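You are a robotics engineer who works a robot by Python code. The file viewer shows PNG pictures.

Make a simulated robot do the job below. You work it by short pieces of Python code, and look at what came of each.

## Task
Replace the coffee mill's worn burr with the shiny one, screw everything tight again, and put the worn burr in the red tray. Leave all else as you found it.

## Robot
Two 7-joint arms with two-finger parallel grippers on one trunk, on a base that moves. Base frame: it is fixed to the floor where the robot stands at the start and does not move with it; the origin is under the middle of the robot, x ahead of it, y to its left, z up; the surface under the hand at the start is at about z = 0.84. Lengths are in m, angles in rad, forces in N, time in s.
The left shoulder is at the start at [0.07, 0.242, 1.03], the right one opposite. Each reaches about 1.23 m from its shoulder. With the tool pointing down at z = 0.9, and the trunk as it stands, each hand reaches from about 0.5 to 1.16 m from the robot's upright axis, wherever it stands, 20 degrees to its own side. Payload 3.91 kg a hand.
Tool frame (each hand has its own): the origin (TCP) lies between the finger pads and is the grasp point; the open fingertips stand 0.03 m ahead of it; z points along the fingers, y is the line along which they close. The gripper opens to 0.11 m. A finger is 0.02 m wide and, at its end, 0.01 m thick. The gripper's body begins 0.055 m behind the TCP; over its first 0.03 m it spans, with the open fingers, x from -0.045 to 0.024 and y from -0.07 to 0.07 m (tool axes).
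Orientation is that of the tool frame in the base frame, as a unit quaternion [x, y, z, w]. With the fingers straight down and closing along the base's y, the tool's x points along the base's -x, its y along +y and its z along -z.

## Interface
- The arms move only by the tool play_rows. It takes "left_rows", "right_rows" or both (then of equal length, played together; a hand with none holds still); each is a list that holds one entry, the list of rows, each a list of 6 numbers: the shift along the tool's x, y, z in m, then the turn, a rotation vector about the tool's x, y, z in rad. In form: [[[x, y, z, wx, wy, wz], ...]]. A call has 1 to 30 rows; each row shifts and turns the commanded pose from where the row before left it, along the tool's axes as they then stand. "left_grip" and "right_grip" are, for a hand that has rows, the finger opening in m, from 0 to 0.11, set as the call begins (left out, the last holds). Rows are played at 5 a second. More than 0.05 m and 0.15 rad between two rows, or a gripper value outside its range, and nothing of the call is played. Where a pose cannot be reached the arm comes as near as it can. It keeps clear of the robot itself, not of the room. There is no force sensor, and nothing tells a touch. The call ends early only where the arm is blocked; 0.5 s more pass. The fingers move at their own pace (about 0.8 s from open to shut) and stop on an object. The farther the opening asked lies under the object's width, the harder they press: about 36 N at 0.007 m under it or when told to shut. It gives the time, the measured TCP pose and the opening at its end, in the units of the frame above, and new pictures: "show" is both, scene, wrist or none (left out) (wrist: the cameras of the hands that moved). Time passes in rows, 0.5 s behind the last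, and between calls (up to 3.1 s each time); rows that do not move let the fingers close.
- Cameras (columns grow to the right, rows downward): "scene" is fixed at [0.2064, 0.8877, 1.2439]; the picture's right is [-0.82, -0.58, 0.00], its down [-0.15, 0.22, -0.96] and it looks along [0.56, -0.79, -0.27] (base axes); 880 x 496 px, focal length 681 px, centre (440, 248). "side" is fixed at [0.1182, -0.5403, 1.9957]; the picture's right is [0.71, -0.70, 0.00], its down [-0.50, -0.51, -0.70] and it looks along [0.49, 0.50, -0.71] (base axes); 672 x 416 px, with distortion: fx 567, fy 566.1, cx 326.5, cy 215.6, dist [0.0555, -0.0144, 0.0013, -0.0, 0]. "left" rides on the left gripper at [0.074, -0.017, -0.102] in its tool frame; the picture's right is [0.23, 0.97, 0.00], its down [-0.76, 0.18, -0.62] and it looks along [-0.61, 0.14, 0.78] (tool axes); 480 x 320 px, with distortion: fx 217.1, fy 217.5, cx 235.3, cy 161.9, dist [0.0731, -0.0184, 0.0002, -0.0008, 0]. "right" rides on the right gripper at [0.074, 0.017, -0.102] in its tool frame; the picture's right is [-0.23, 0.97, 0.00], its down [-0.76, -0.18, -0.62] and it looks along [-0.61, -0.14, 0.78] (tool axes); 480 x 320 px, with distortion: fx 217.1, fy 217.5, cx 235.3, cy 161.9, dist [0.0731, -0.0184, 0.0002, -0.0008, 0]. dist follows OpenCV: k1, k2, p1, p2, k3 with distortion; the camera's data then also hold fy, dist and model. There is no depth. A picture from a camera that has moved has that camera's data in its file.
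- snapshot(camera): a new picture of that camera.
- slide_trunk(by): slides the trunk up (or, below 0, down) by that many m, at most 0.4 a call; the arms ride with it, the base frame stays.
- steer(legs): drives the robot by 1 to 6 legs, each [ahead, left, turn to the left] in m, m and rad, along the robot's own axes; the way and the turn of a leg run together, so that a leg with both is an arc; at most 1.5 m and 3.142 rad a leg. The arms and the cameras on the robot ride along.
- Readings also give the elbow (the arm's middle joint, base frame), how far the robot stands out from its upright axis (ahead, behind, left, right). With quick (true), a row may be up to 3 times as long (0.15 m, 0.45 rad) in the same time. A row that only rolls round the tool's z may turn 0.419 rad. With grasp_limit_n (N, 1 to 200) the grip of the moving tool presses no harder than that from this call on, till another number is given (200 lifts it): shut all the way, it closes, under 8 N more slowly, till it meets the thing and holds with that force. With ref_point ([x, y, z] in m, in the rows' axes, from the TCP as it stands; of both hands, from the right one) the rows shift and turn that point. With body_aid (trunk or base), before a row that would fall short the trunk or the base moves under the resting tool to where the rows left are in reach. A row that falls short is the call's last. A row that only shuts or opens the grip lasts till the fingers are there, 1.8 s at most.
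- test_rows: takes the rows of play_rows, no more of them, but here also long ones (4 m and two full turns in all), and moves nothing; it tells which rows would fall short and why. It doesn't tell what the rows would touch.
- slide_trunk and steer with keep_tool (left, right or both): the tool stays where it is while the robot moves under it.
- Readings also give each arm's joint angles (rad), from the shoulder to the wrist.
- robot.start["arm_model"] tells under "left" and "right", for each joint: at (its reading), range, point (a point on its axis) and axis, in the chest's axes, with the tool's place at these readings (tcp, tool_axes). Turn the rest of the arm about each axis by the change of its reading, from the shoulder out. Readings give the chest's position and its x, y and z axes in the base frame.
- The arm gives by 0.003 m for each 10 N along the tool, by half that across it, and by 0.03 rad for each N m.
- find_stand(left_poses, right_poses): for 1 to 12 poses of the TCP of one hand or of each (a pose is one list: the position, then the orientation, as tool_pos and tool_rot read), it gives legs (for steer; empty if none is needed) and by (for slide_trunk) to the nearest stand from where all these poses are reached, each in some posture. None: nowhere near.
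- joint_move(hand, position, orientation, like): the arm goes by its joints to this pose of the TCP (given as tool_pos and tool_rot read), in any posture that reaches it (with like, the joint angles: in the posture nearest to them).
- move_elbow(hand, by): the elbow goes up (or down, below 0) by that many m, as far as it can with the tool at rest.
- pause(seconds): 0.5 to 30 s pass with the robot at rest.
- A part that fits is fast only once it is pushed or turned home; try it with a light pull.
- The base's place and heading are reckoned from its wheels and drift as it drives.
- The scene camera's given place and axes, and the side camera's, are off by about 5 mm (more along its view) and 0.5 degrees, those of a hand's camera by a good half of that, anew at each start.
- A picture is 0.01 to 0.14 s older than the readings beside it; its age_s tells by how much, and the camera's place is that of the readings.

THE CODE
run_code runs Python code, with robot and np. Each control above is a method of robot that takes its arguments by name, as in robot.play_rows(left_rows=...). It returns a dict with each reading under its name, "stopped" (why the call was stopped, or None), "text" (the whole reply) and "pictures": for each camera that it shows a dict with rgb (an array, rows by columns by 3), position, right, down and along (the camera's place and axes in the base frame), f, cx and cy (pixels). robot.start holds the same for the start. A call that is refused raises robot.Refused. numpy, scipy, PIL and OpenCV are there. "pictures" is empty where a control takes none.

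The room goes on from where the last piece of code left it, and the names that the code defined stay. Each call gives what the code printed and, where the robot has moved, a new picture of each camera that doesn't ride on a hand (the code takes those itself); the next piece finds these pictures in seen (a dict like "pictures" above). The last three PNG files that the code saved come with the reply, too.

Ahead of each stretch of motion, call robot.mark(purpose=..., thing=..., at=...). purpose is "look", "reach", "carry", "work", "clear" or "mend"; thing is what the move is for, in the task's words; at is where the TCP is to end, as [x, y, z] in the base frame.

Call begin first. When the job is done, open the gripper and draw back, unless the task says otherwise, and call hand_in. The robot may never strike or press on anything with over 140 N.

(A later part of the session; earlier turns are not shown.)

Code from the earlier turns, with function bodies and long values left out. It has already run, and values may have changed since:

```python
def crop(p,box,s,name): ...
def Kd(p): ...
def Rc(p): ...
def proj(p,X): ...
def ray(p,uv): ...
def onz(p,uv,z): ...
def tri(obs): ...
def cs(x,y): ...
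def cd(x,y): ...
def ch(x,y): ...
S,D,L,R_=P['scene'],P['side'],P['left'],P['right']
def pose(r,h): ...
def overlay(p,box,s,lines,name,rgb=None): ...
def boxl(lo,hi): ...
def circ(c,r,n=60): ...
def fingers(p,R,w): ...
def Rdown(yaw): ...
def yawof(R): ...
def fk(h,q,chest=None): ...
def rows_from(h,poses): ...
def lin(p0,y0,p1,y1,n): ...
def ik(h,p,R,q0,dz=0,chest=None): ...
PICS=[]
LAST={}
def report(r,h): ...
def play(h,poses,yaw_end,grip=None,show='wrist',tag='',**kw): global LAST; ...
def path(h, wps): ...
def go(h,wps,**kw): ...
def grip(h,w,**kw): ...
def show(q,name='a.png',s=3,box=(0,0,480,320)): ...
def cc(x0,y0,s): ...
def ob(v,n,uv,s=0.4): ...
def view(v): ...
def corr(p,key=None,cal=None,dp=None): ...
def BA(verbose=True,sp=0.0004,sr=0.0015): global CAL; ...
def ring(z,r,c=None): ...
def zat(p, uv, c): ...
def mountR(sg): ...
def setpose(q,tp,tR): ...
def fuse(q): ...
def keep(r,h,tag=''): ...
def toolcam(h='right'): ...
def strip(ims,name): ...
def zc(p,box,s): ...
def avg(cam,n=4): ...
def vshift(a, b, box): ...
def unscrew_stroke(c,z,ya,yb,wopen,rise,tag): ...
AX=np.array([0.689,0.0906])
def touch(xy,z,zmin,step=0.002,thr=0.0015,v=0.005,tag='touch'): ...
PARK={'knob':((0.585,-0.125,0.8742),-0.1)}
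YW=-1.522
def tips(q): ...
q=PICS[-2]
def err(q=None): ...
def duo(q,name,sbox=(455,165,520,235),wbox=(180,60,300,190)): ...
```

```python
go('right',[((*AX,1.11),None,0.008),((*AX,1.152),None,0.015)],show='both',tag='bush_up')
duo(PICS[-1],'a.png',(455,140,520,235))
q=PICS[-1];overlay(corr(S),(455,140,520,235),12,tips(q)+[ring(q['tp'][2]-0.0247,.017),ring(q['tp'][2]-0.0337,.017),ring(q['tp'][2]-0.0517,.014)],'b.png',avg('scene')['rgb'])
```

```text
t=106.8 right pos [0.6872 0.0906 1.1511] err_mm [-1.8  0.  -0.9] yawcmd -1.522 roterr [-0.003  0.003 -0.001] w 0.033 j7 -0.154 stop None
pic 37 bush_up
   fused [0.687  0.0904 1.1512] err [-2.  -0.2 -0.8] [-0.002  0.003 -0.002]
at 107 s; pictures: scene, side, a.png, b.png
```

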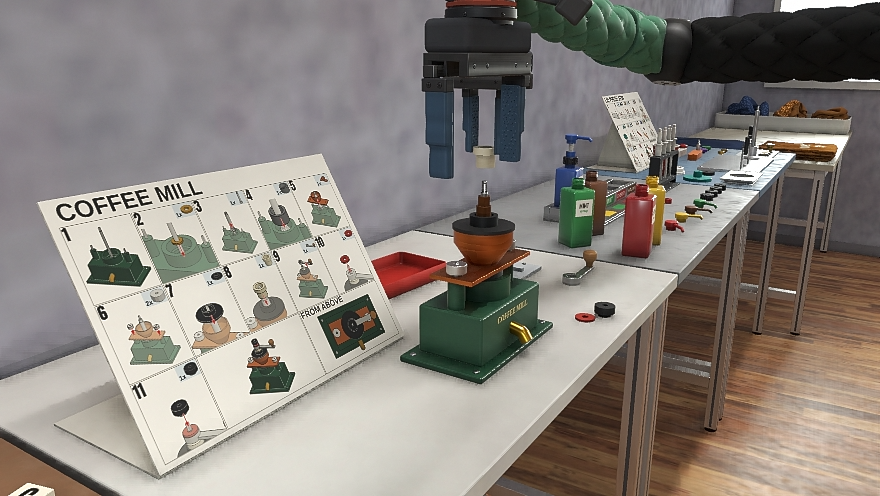

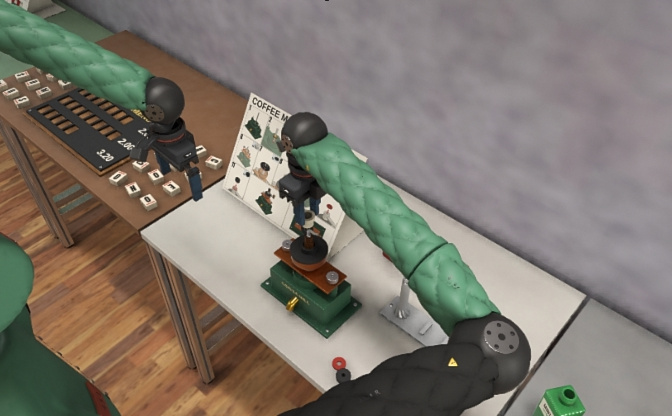

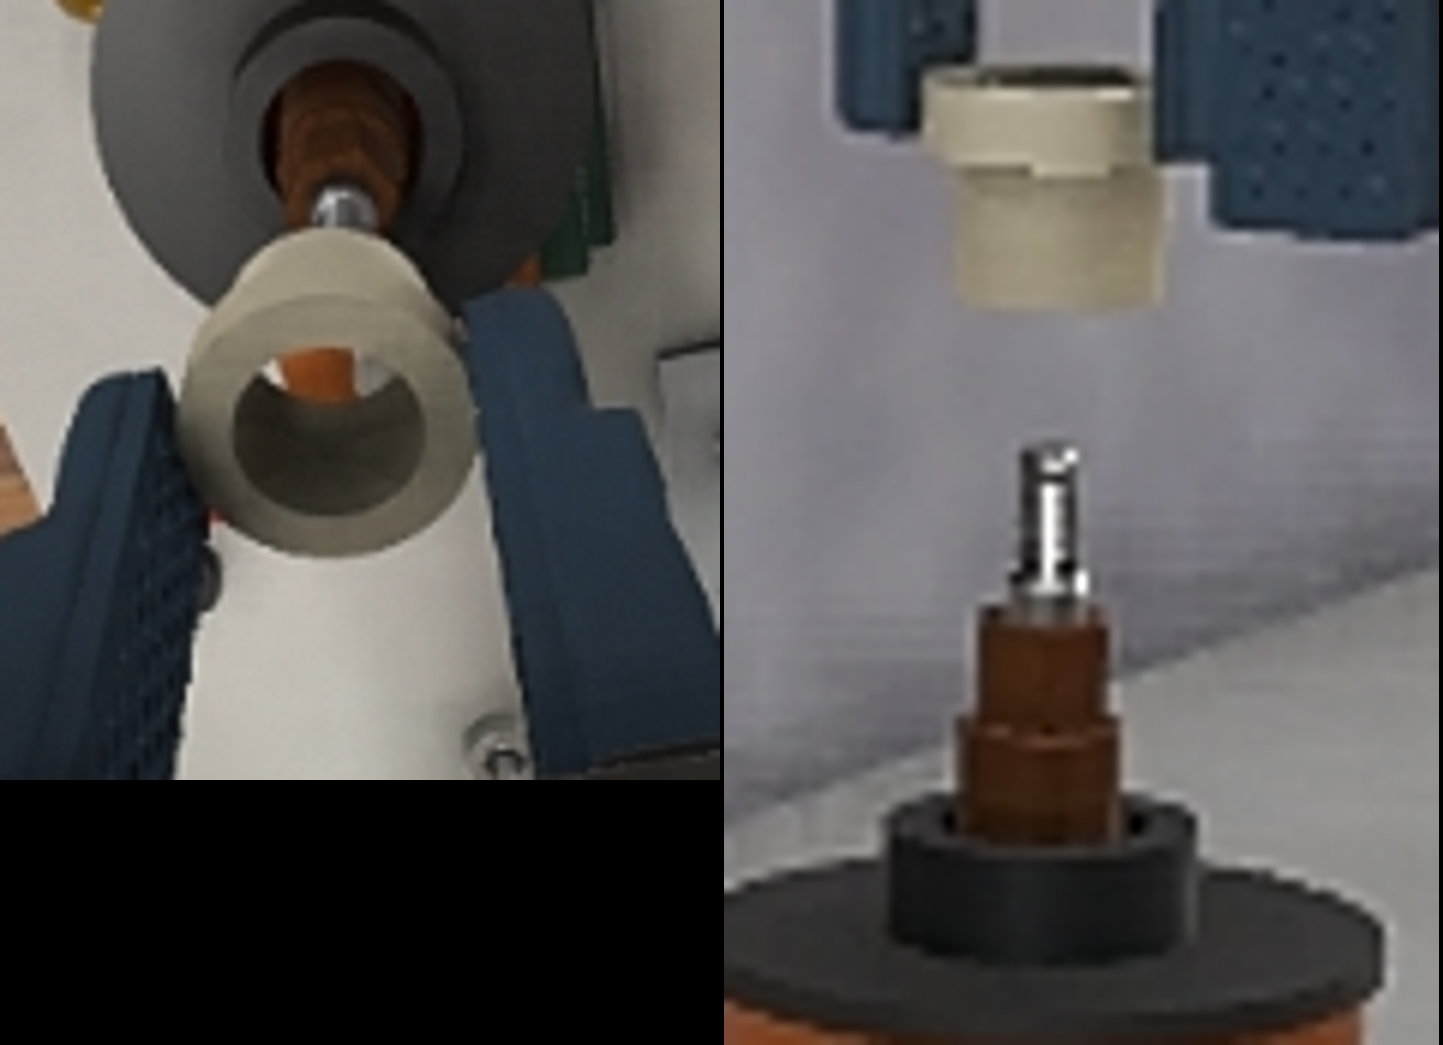

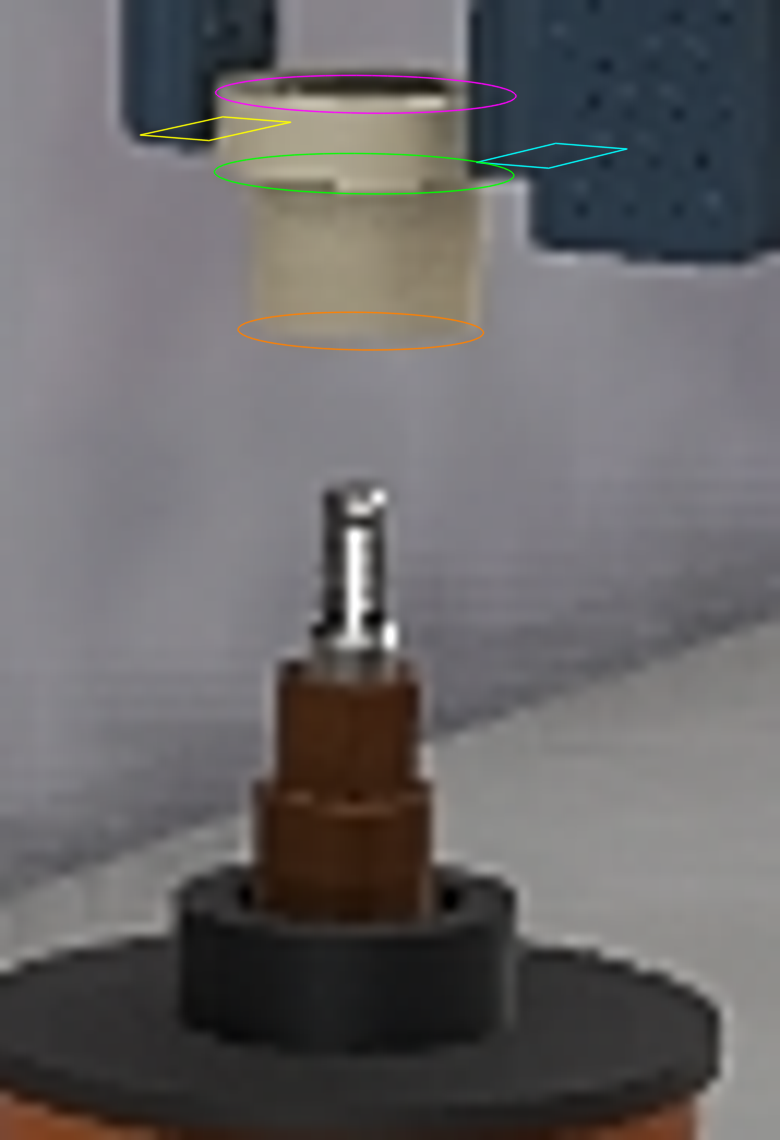

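```python
go('right',[((0.63,0.01,1.15),None,0.03),((0.59,-0.14,1.03),None),((0.585,-0.19,0.95),None,0.03),((0.585,-0.19,0.902),None,0.016)],show='both',tag='bush_hover')
assert LAST['right_width']>0.03
e=err()
go('right',[((0.585,-0.19,0.8875-e[2]),None,0.004)],show='both',tag='bush_down')
duo(PICS[-1],'a.png',(590,255,655,325))
```

```text
t=111.2 right pos [ 0.5852 -0.1906  0.9025] err_mm [ 0.2 -0.6  0.5] yawcmd -1.522 roterr [-0.003  0.003 -0.001] w 0.033 j7 -0.344 stop None
pic 38 bush_hover
   fused [ 0.5849 -0.1903  0.9026] err [-0.1 -0.3  0.6] [-0.002  0.003 -0.001]
t=112.2 right pos [ 0.5841 -0.1894  0.8887] err_mm [-0.9  0.6  1.8] yawcmd -1.522 roterr [-0.002  0.004 -0.001] w 0.033 j7 -0.349 stop None
pic 39 bush_down
   fused [ 0.5844 -0.1899  0.8896] err [-0.6  0.1  2.7] [-0.002  0.005 -0.002]
at 112 s; pictures: scene, side, a.png
```

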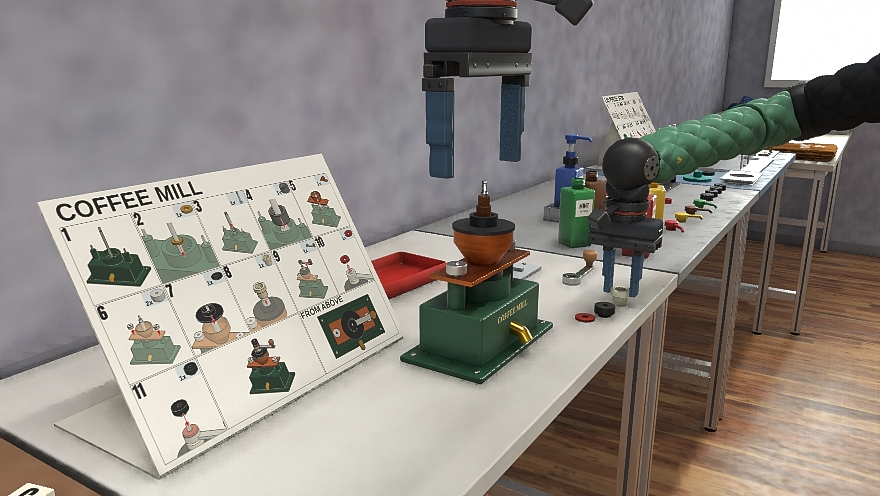

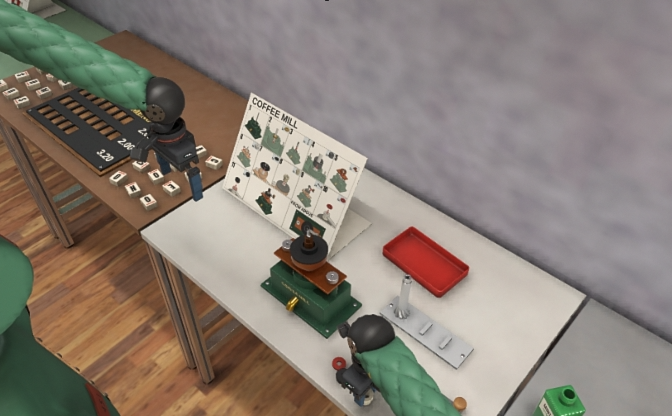

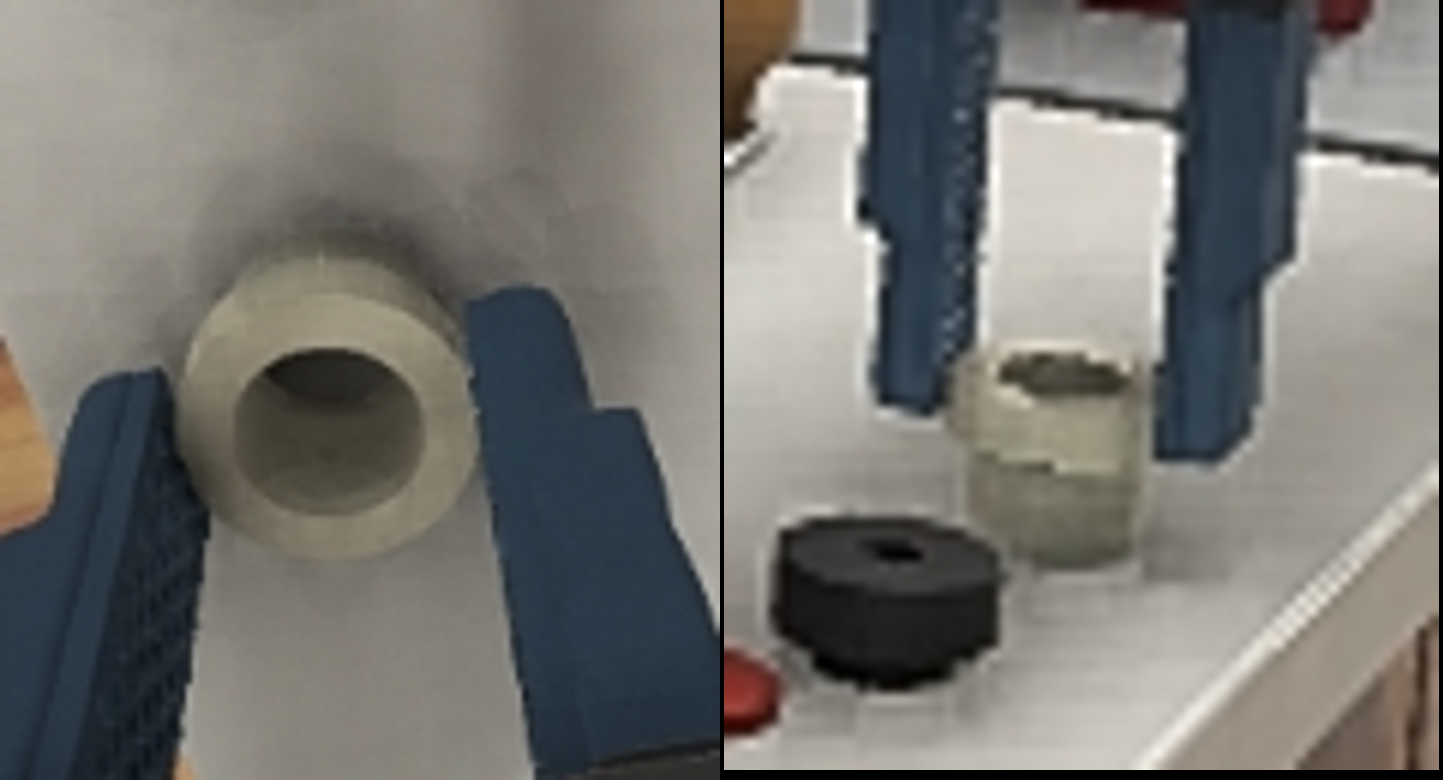

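```python
robot.mark(purpose='clear',thing='cream bushing',at=[0.585,-0.19,0.93])
grip('right',0.054,show='both',tag='bush_released')
PARK['bush']=((0.5845,-0.19,0.889),YW)
robot.mark(purpose='reach',thing='black lid',at=[*AX,1.0515])
go('right',[((0.585,-0.19,0.915),None,0.014),((0.585,-0.175,0.96),None,0.03),((0.595,-0.09,1.05),None),((0.63,0.02,1.13),None),((*AX,1.13),None,0.025),((*AX,1.09),None,0.015)],show='both',tag='lid_above')
go('right',[((*AX,1.0518),None,0.01)],show='both',tag='lid_pre')
duo(PICS[-3],'a.png',(590,255,655,325));duo(PICS[-1],'b.png',(450,175,520,245),(160,50,310,200))
```

```text
t=113.1 right pos [ 0.5849 -0.1911  0.887 ] err_mm [-0.1 -1.1  0.1] yawcmd -1.522 roterr [-0.003  0.003 -0.001] w 0.0541 j7 -0.349 stop None
pic 40 bush_released
   fused [ 0.585  -0.1905  0.8872] err [ 0.  -0.5  0.3] [-0.003  0.003 -0.002]
t=118.2 right pos [0.689  0.0893 1.0898] err_mm [ 0.  -1.3 -0.2] yawcmd -1.522 roterr [-0.003  0.003 -0.001] w 0.0541 j7 -0.162 stop None
pic 41 lid_above
   fused [0.6889 0.0898 1.0892] err [-0.1 -0.8 -0.8] [-0.002  0.003 -0.   ]
t=119.4 right pos [0.6881 0.0903 1.0515] err_mm [-0.9 -0.3 -0.3] yawcmd -1.522 roterr [-0.003  0.003 -0.001] w 0.0541 j7 -0.168 stop None
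pic 42 lid_pre
   fused [0.6875 0.0902 1.0513] err [-1.5 -0.4 -0.5] [-0.003  0.003 -0.001]
at 119 s; pictures: scene, side, a.png, b.png
```

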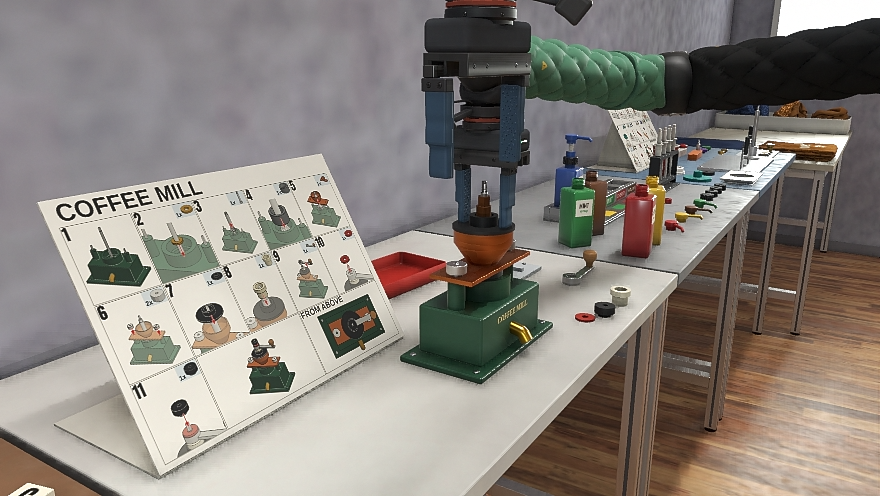

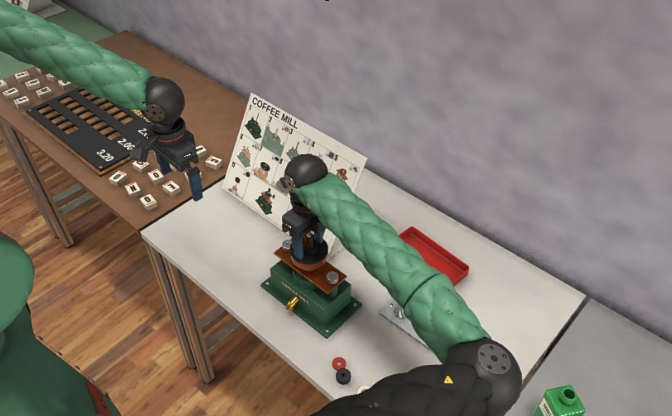

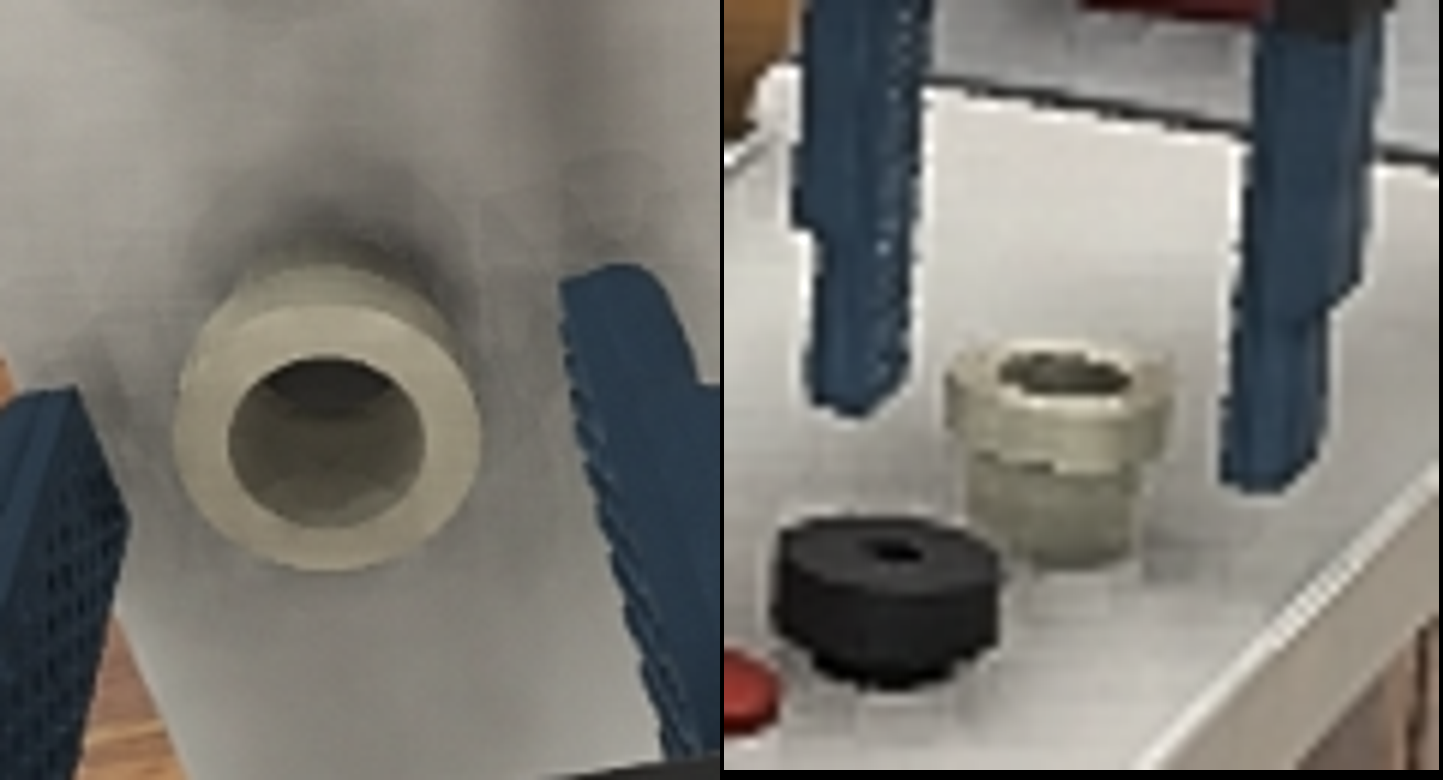

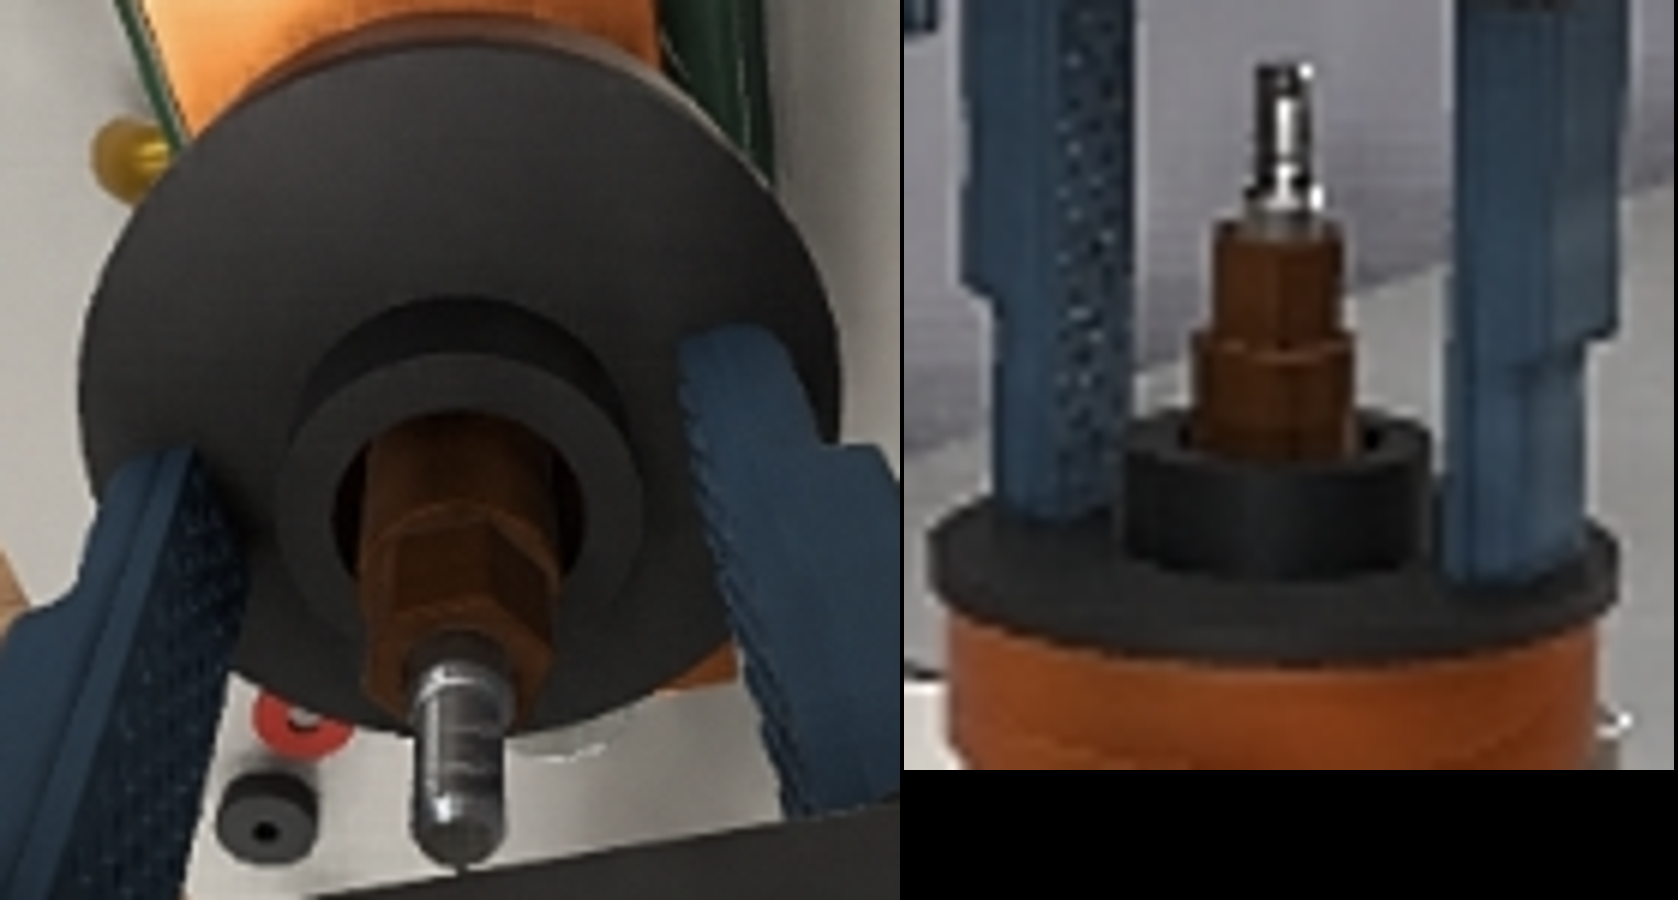

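```python
grip('right',0.0,grasp_limit_n=25,show='both',tag='lid_grip')
robot.mark(purpose='carry',thing='black lid, to the table',at=[0.83,0.0,0.885])
go('right',[((AX[0]+.0005,AX[1],1.068),None,0.004)],show='both',tag='lid_lift')
duo(PICS[-2],'a.png',(450,175,520,245),(160,50,310,200));duo(PICS[-1],'b.png',(450,175,520,245),(160,50,310,200))
```

```text
t=120.8 right pos [0.6881 0.0903 1.0513] err_mm [-0.9 -0.3 -0.5] yawcmd -1.522 roterr [ 0.001 -0.001 -0.001] w 0.039 j7 -0.168 stop None
pic 43 lid_grip
   fused [0.6879 0.0902 1.051 ] err [-1.1 -0.4 -0.8] [ 0.002 -0.001 -0.001]
t=122.3 right pos [0.6887 0.0893 1.0669] err_mm [-0.8 -1.3 -1.1] yawcmd -1.522 roterr [ 0.     0.    -0.001] w 0.039 j7 -0.166 stop None
pic 44 lid_lift
   fused [0.6886 0.0897 1.0675] err [-0.9 -0.9 -0.5] [-0.    -0.    -0.001]
at 122 s; pictures: scene, side, a.png, b.png
```

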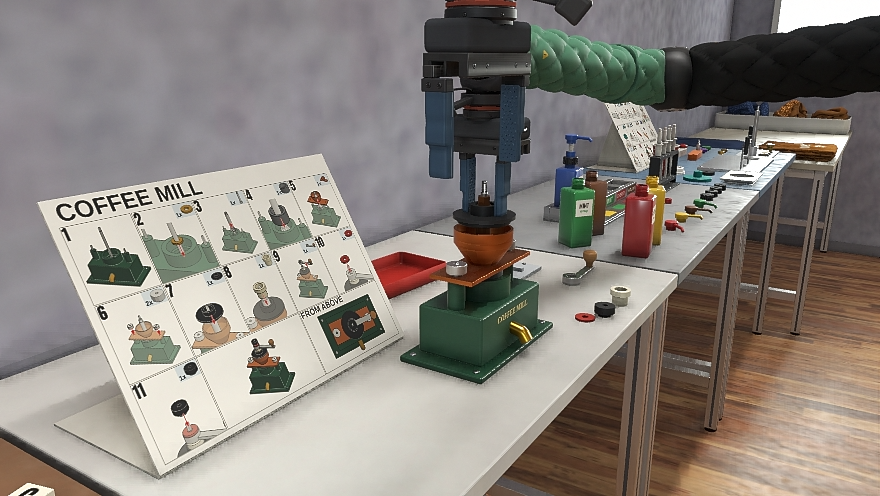

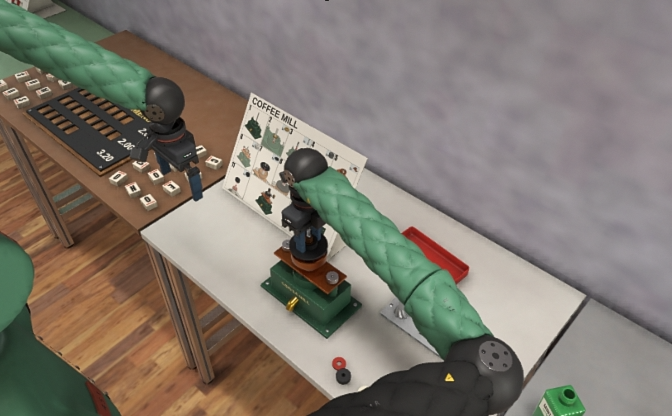

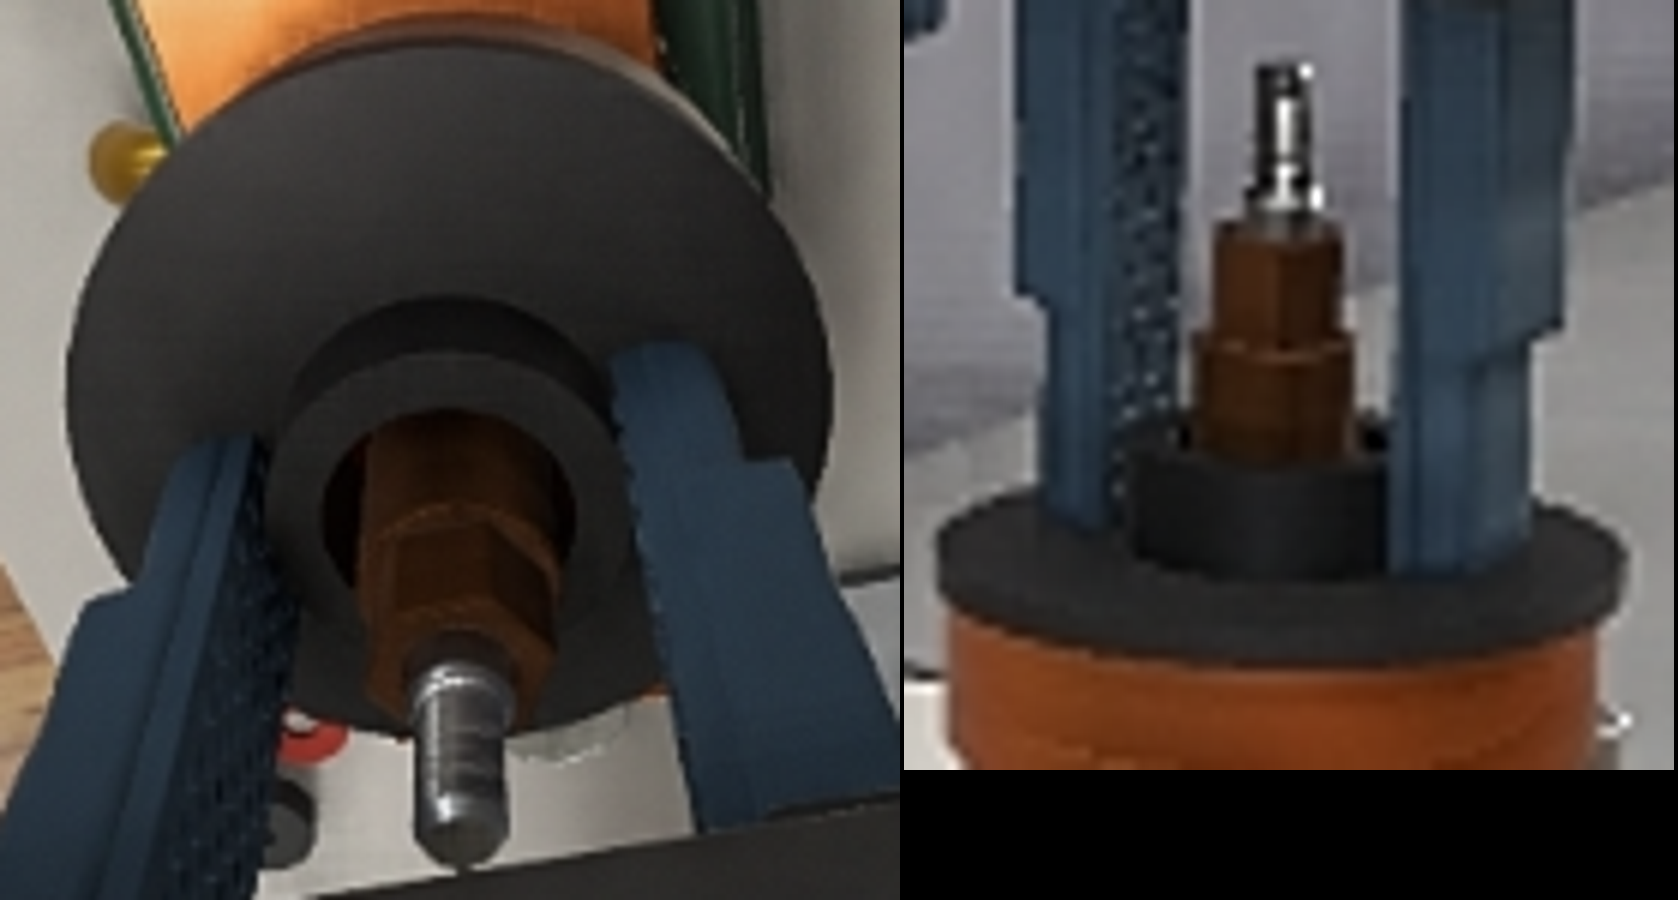

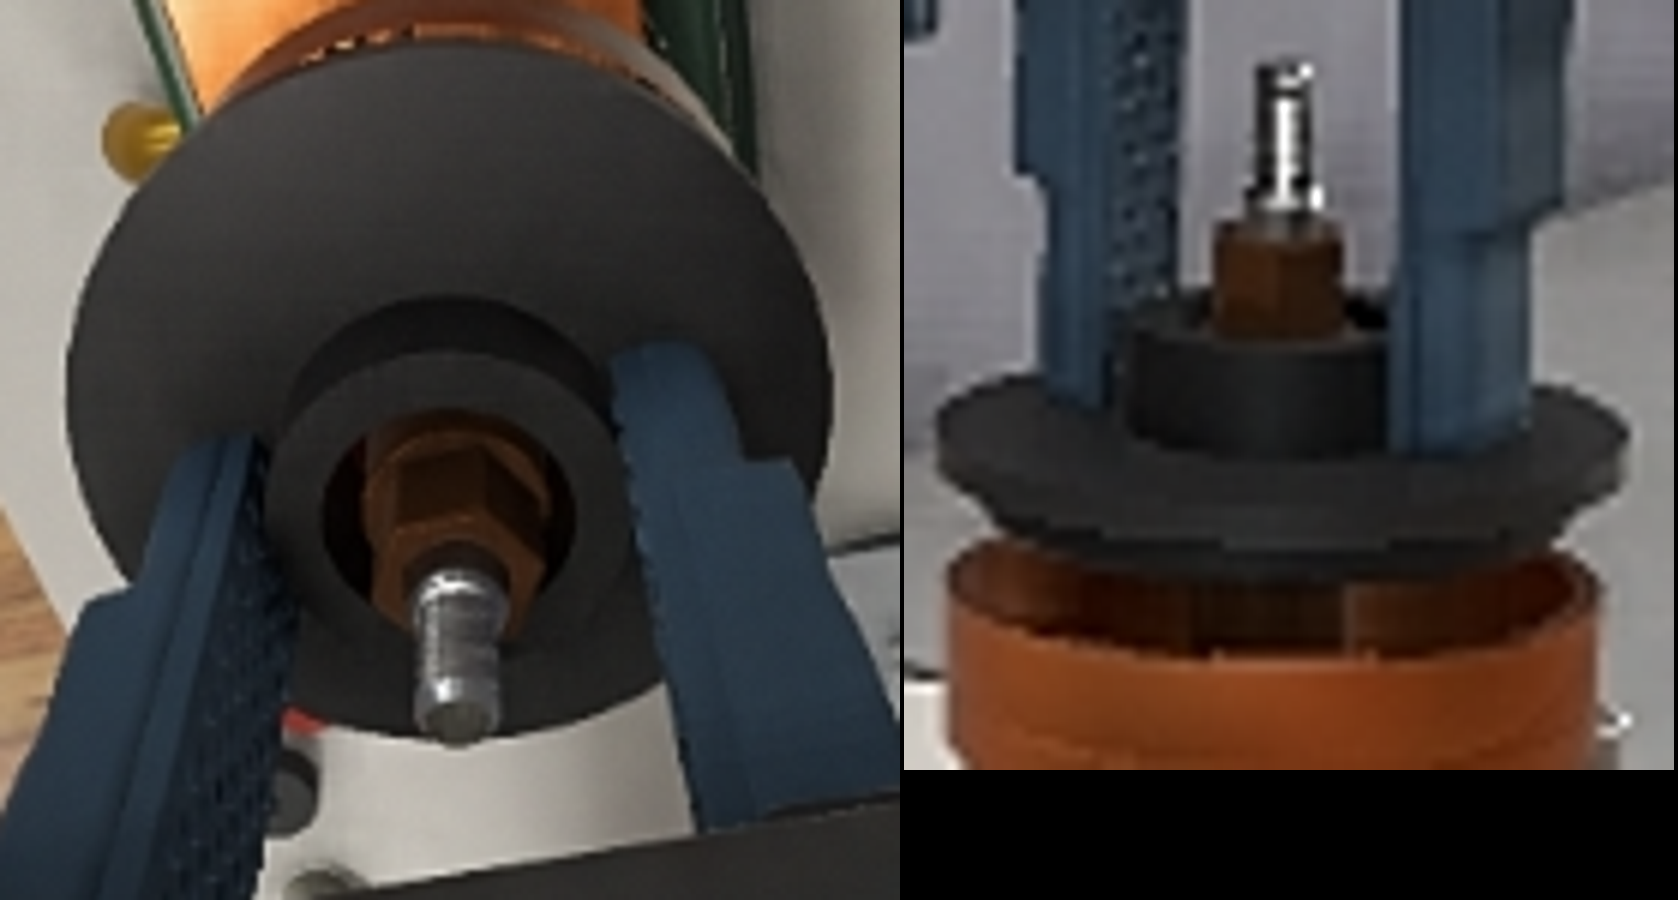

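```python
go('right',[((AX[0]+.0005,AX[1],1.11),None,0.011),((AX[0]+.0005,AX[1],1.142),None,0.016),((0.78,0.03,1.14),None,0.03),((0.83,0.0,1.06),None),((0.83,0.0,0.95),None),((0.83,0.0,0.893),None,0.016)],show='both',tag='lid_hover')
assert LAST['right_width']>0.03
e=err()
go('right',[((0.83,0.0,0.8783-e[2]),None,0.004)],show='both',tag='lid_down')
duo(PICS[-1],'a.png',(400,240,480,320),(160,50,310,200))
crop(avg('scene'),(435,168,545,288),9,'b.png')
```

```text
t=126.9 right pos [ 0.8311 -0.0008  0.8928] err_mm [ 1.1 -0.8 -0.2] yawcmd -1.522 roterr [ 0.001  0.001 -0.002] w 0.039 j7 -0.529 stop None
pic 45 lid_hover
   fused [ 0.8307 -0.0007  0.8928] err [ 0.7 -0.7 -0.2] [ 0.     0.001 -0.002]
t=127.9 right pos [ 0.8308 -0.0003  0.8807] err_mm [ 0.8 -0.3  2.2] yawcmd -1.522 roterr [ 0.001 -0.001 -0.001] w 0.039 j7 -0.532 stop None
pic 46 lid_down
   fused [0.8309 0.     0.882 ] err [0.9 0.  3.5] [ 0.001 -0.001 -0.001]
at 128 s; pictures: scene, side, a.png, b.png
```

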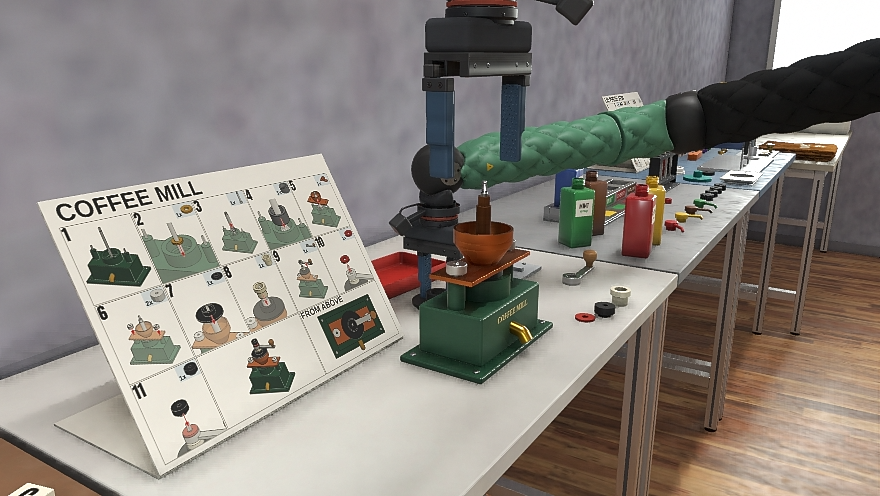

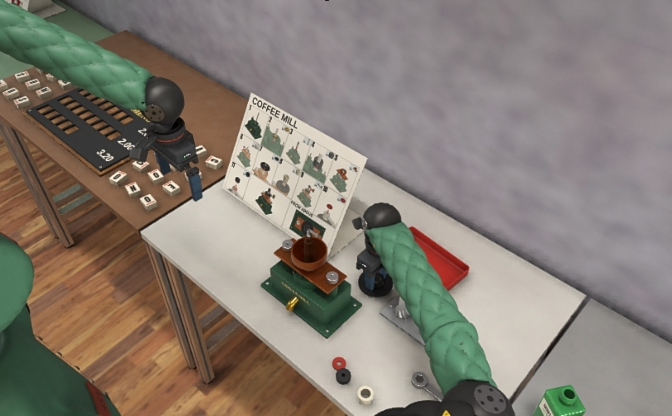

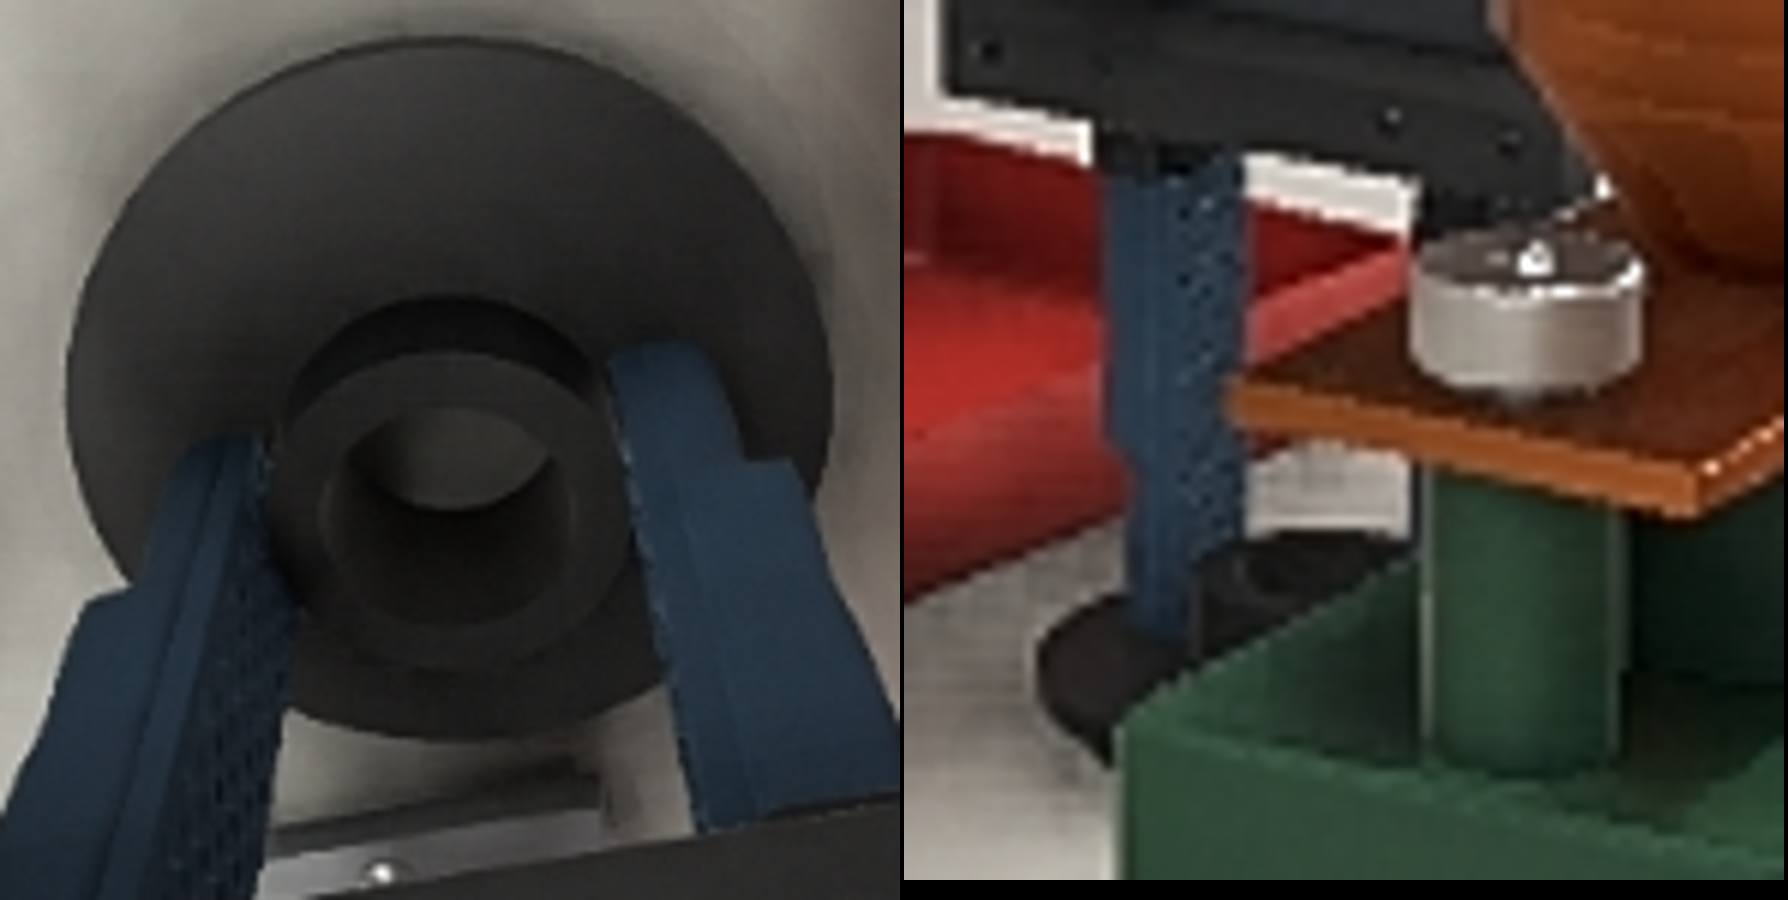

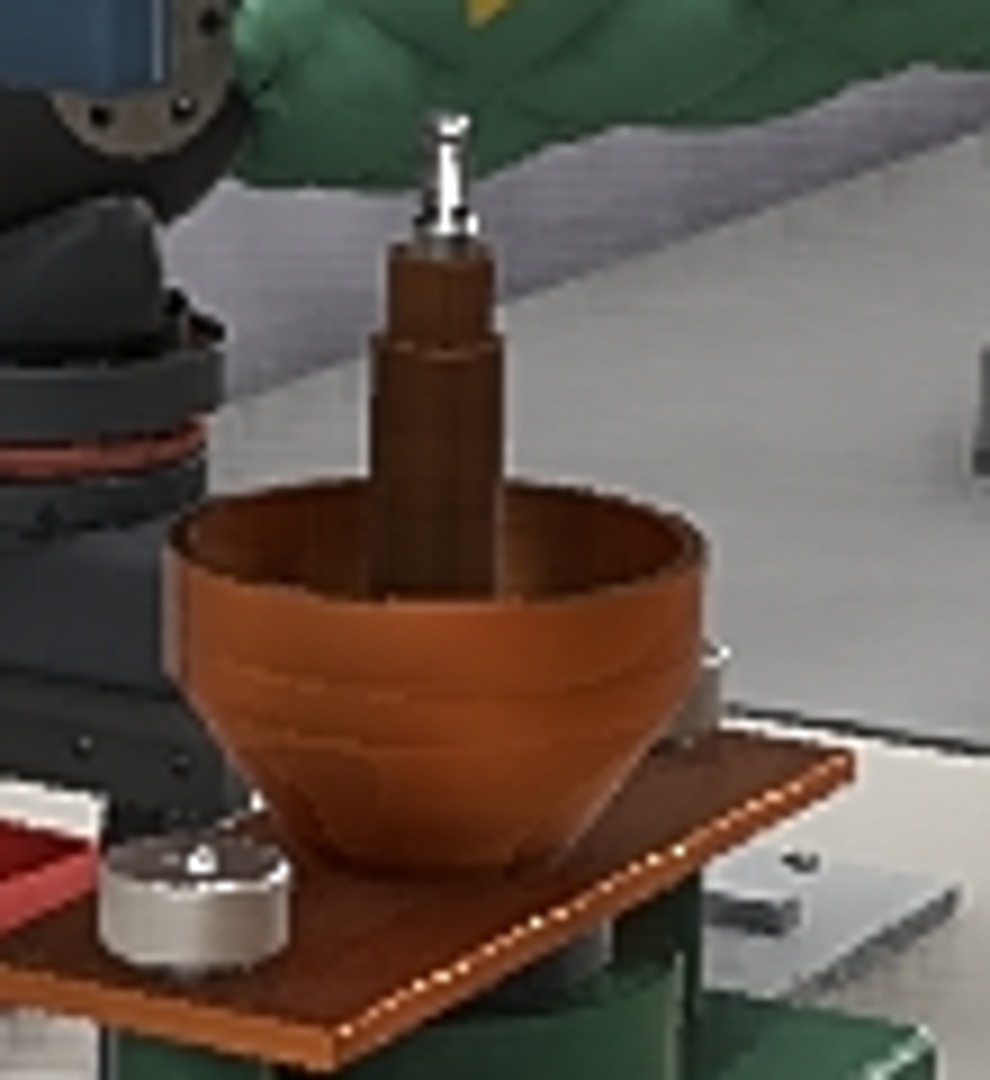

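```python
def gm(q,t=0.014):
    w=q['w']/2
    B=[boxl((-.01,w,.002),(.01,w+.01,.03)),boxl((-.01,-w-.01,.002),(.01,-w,.03)),boxl((-.01,w,-.043),(.01,w+t,.002)),boxl((-.01,-w-t,-.043),(.01,-w,.002)),boxl((-.024,-.055,-.075),(.024,.055,-.055)),boxl((.062,0.0,-.135),(.105,.04,-.095))]
    return [q['tR'].apply(b)+q['tp'] for b in B]
q=PICS[17];overlay(corr(S),(570,195,680,320),10,gm(q),'a.png',q['scene']['rgb'])
q=PICS[25];overlay(corr(q),(0,100,480,260),3.3,gm(q)[:5],'b.png')
q=PICS[5];overlay(corr(q),(140,90,330,210),8,gm(q)[:4],'c.png')
```

```text
at 128 s; pictures: a.png, b.png, c.png
```

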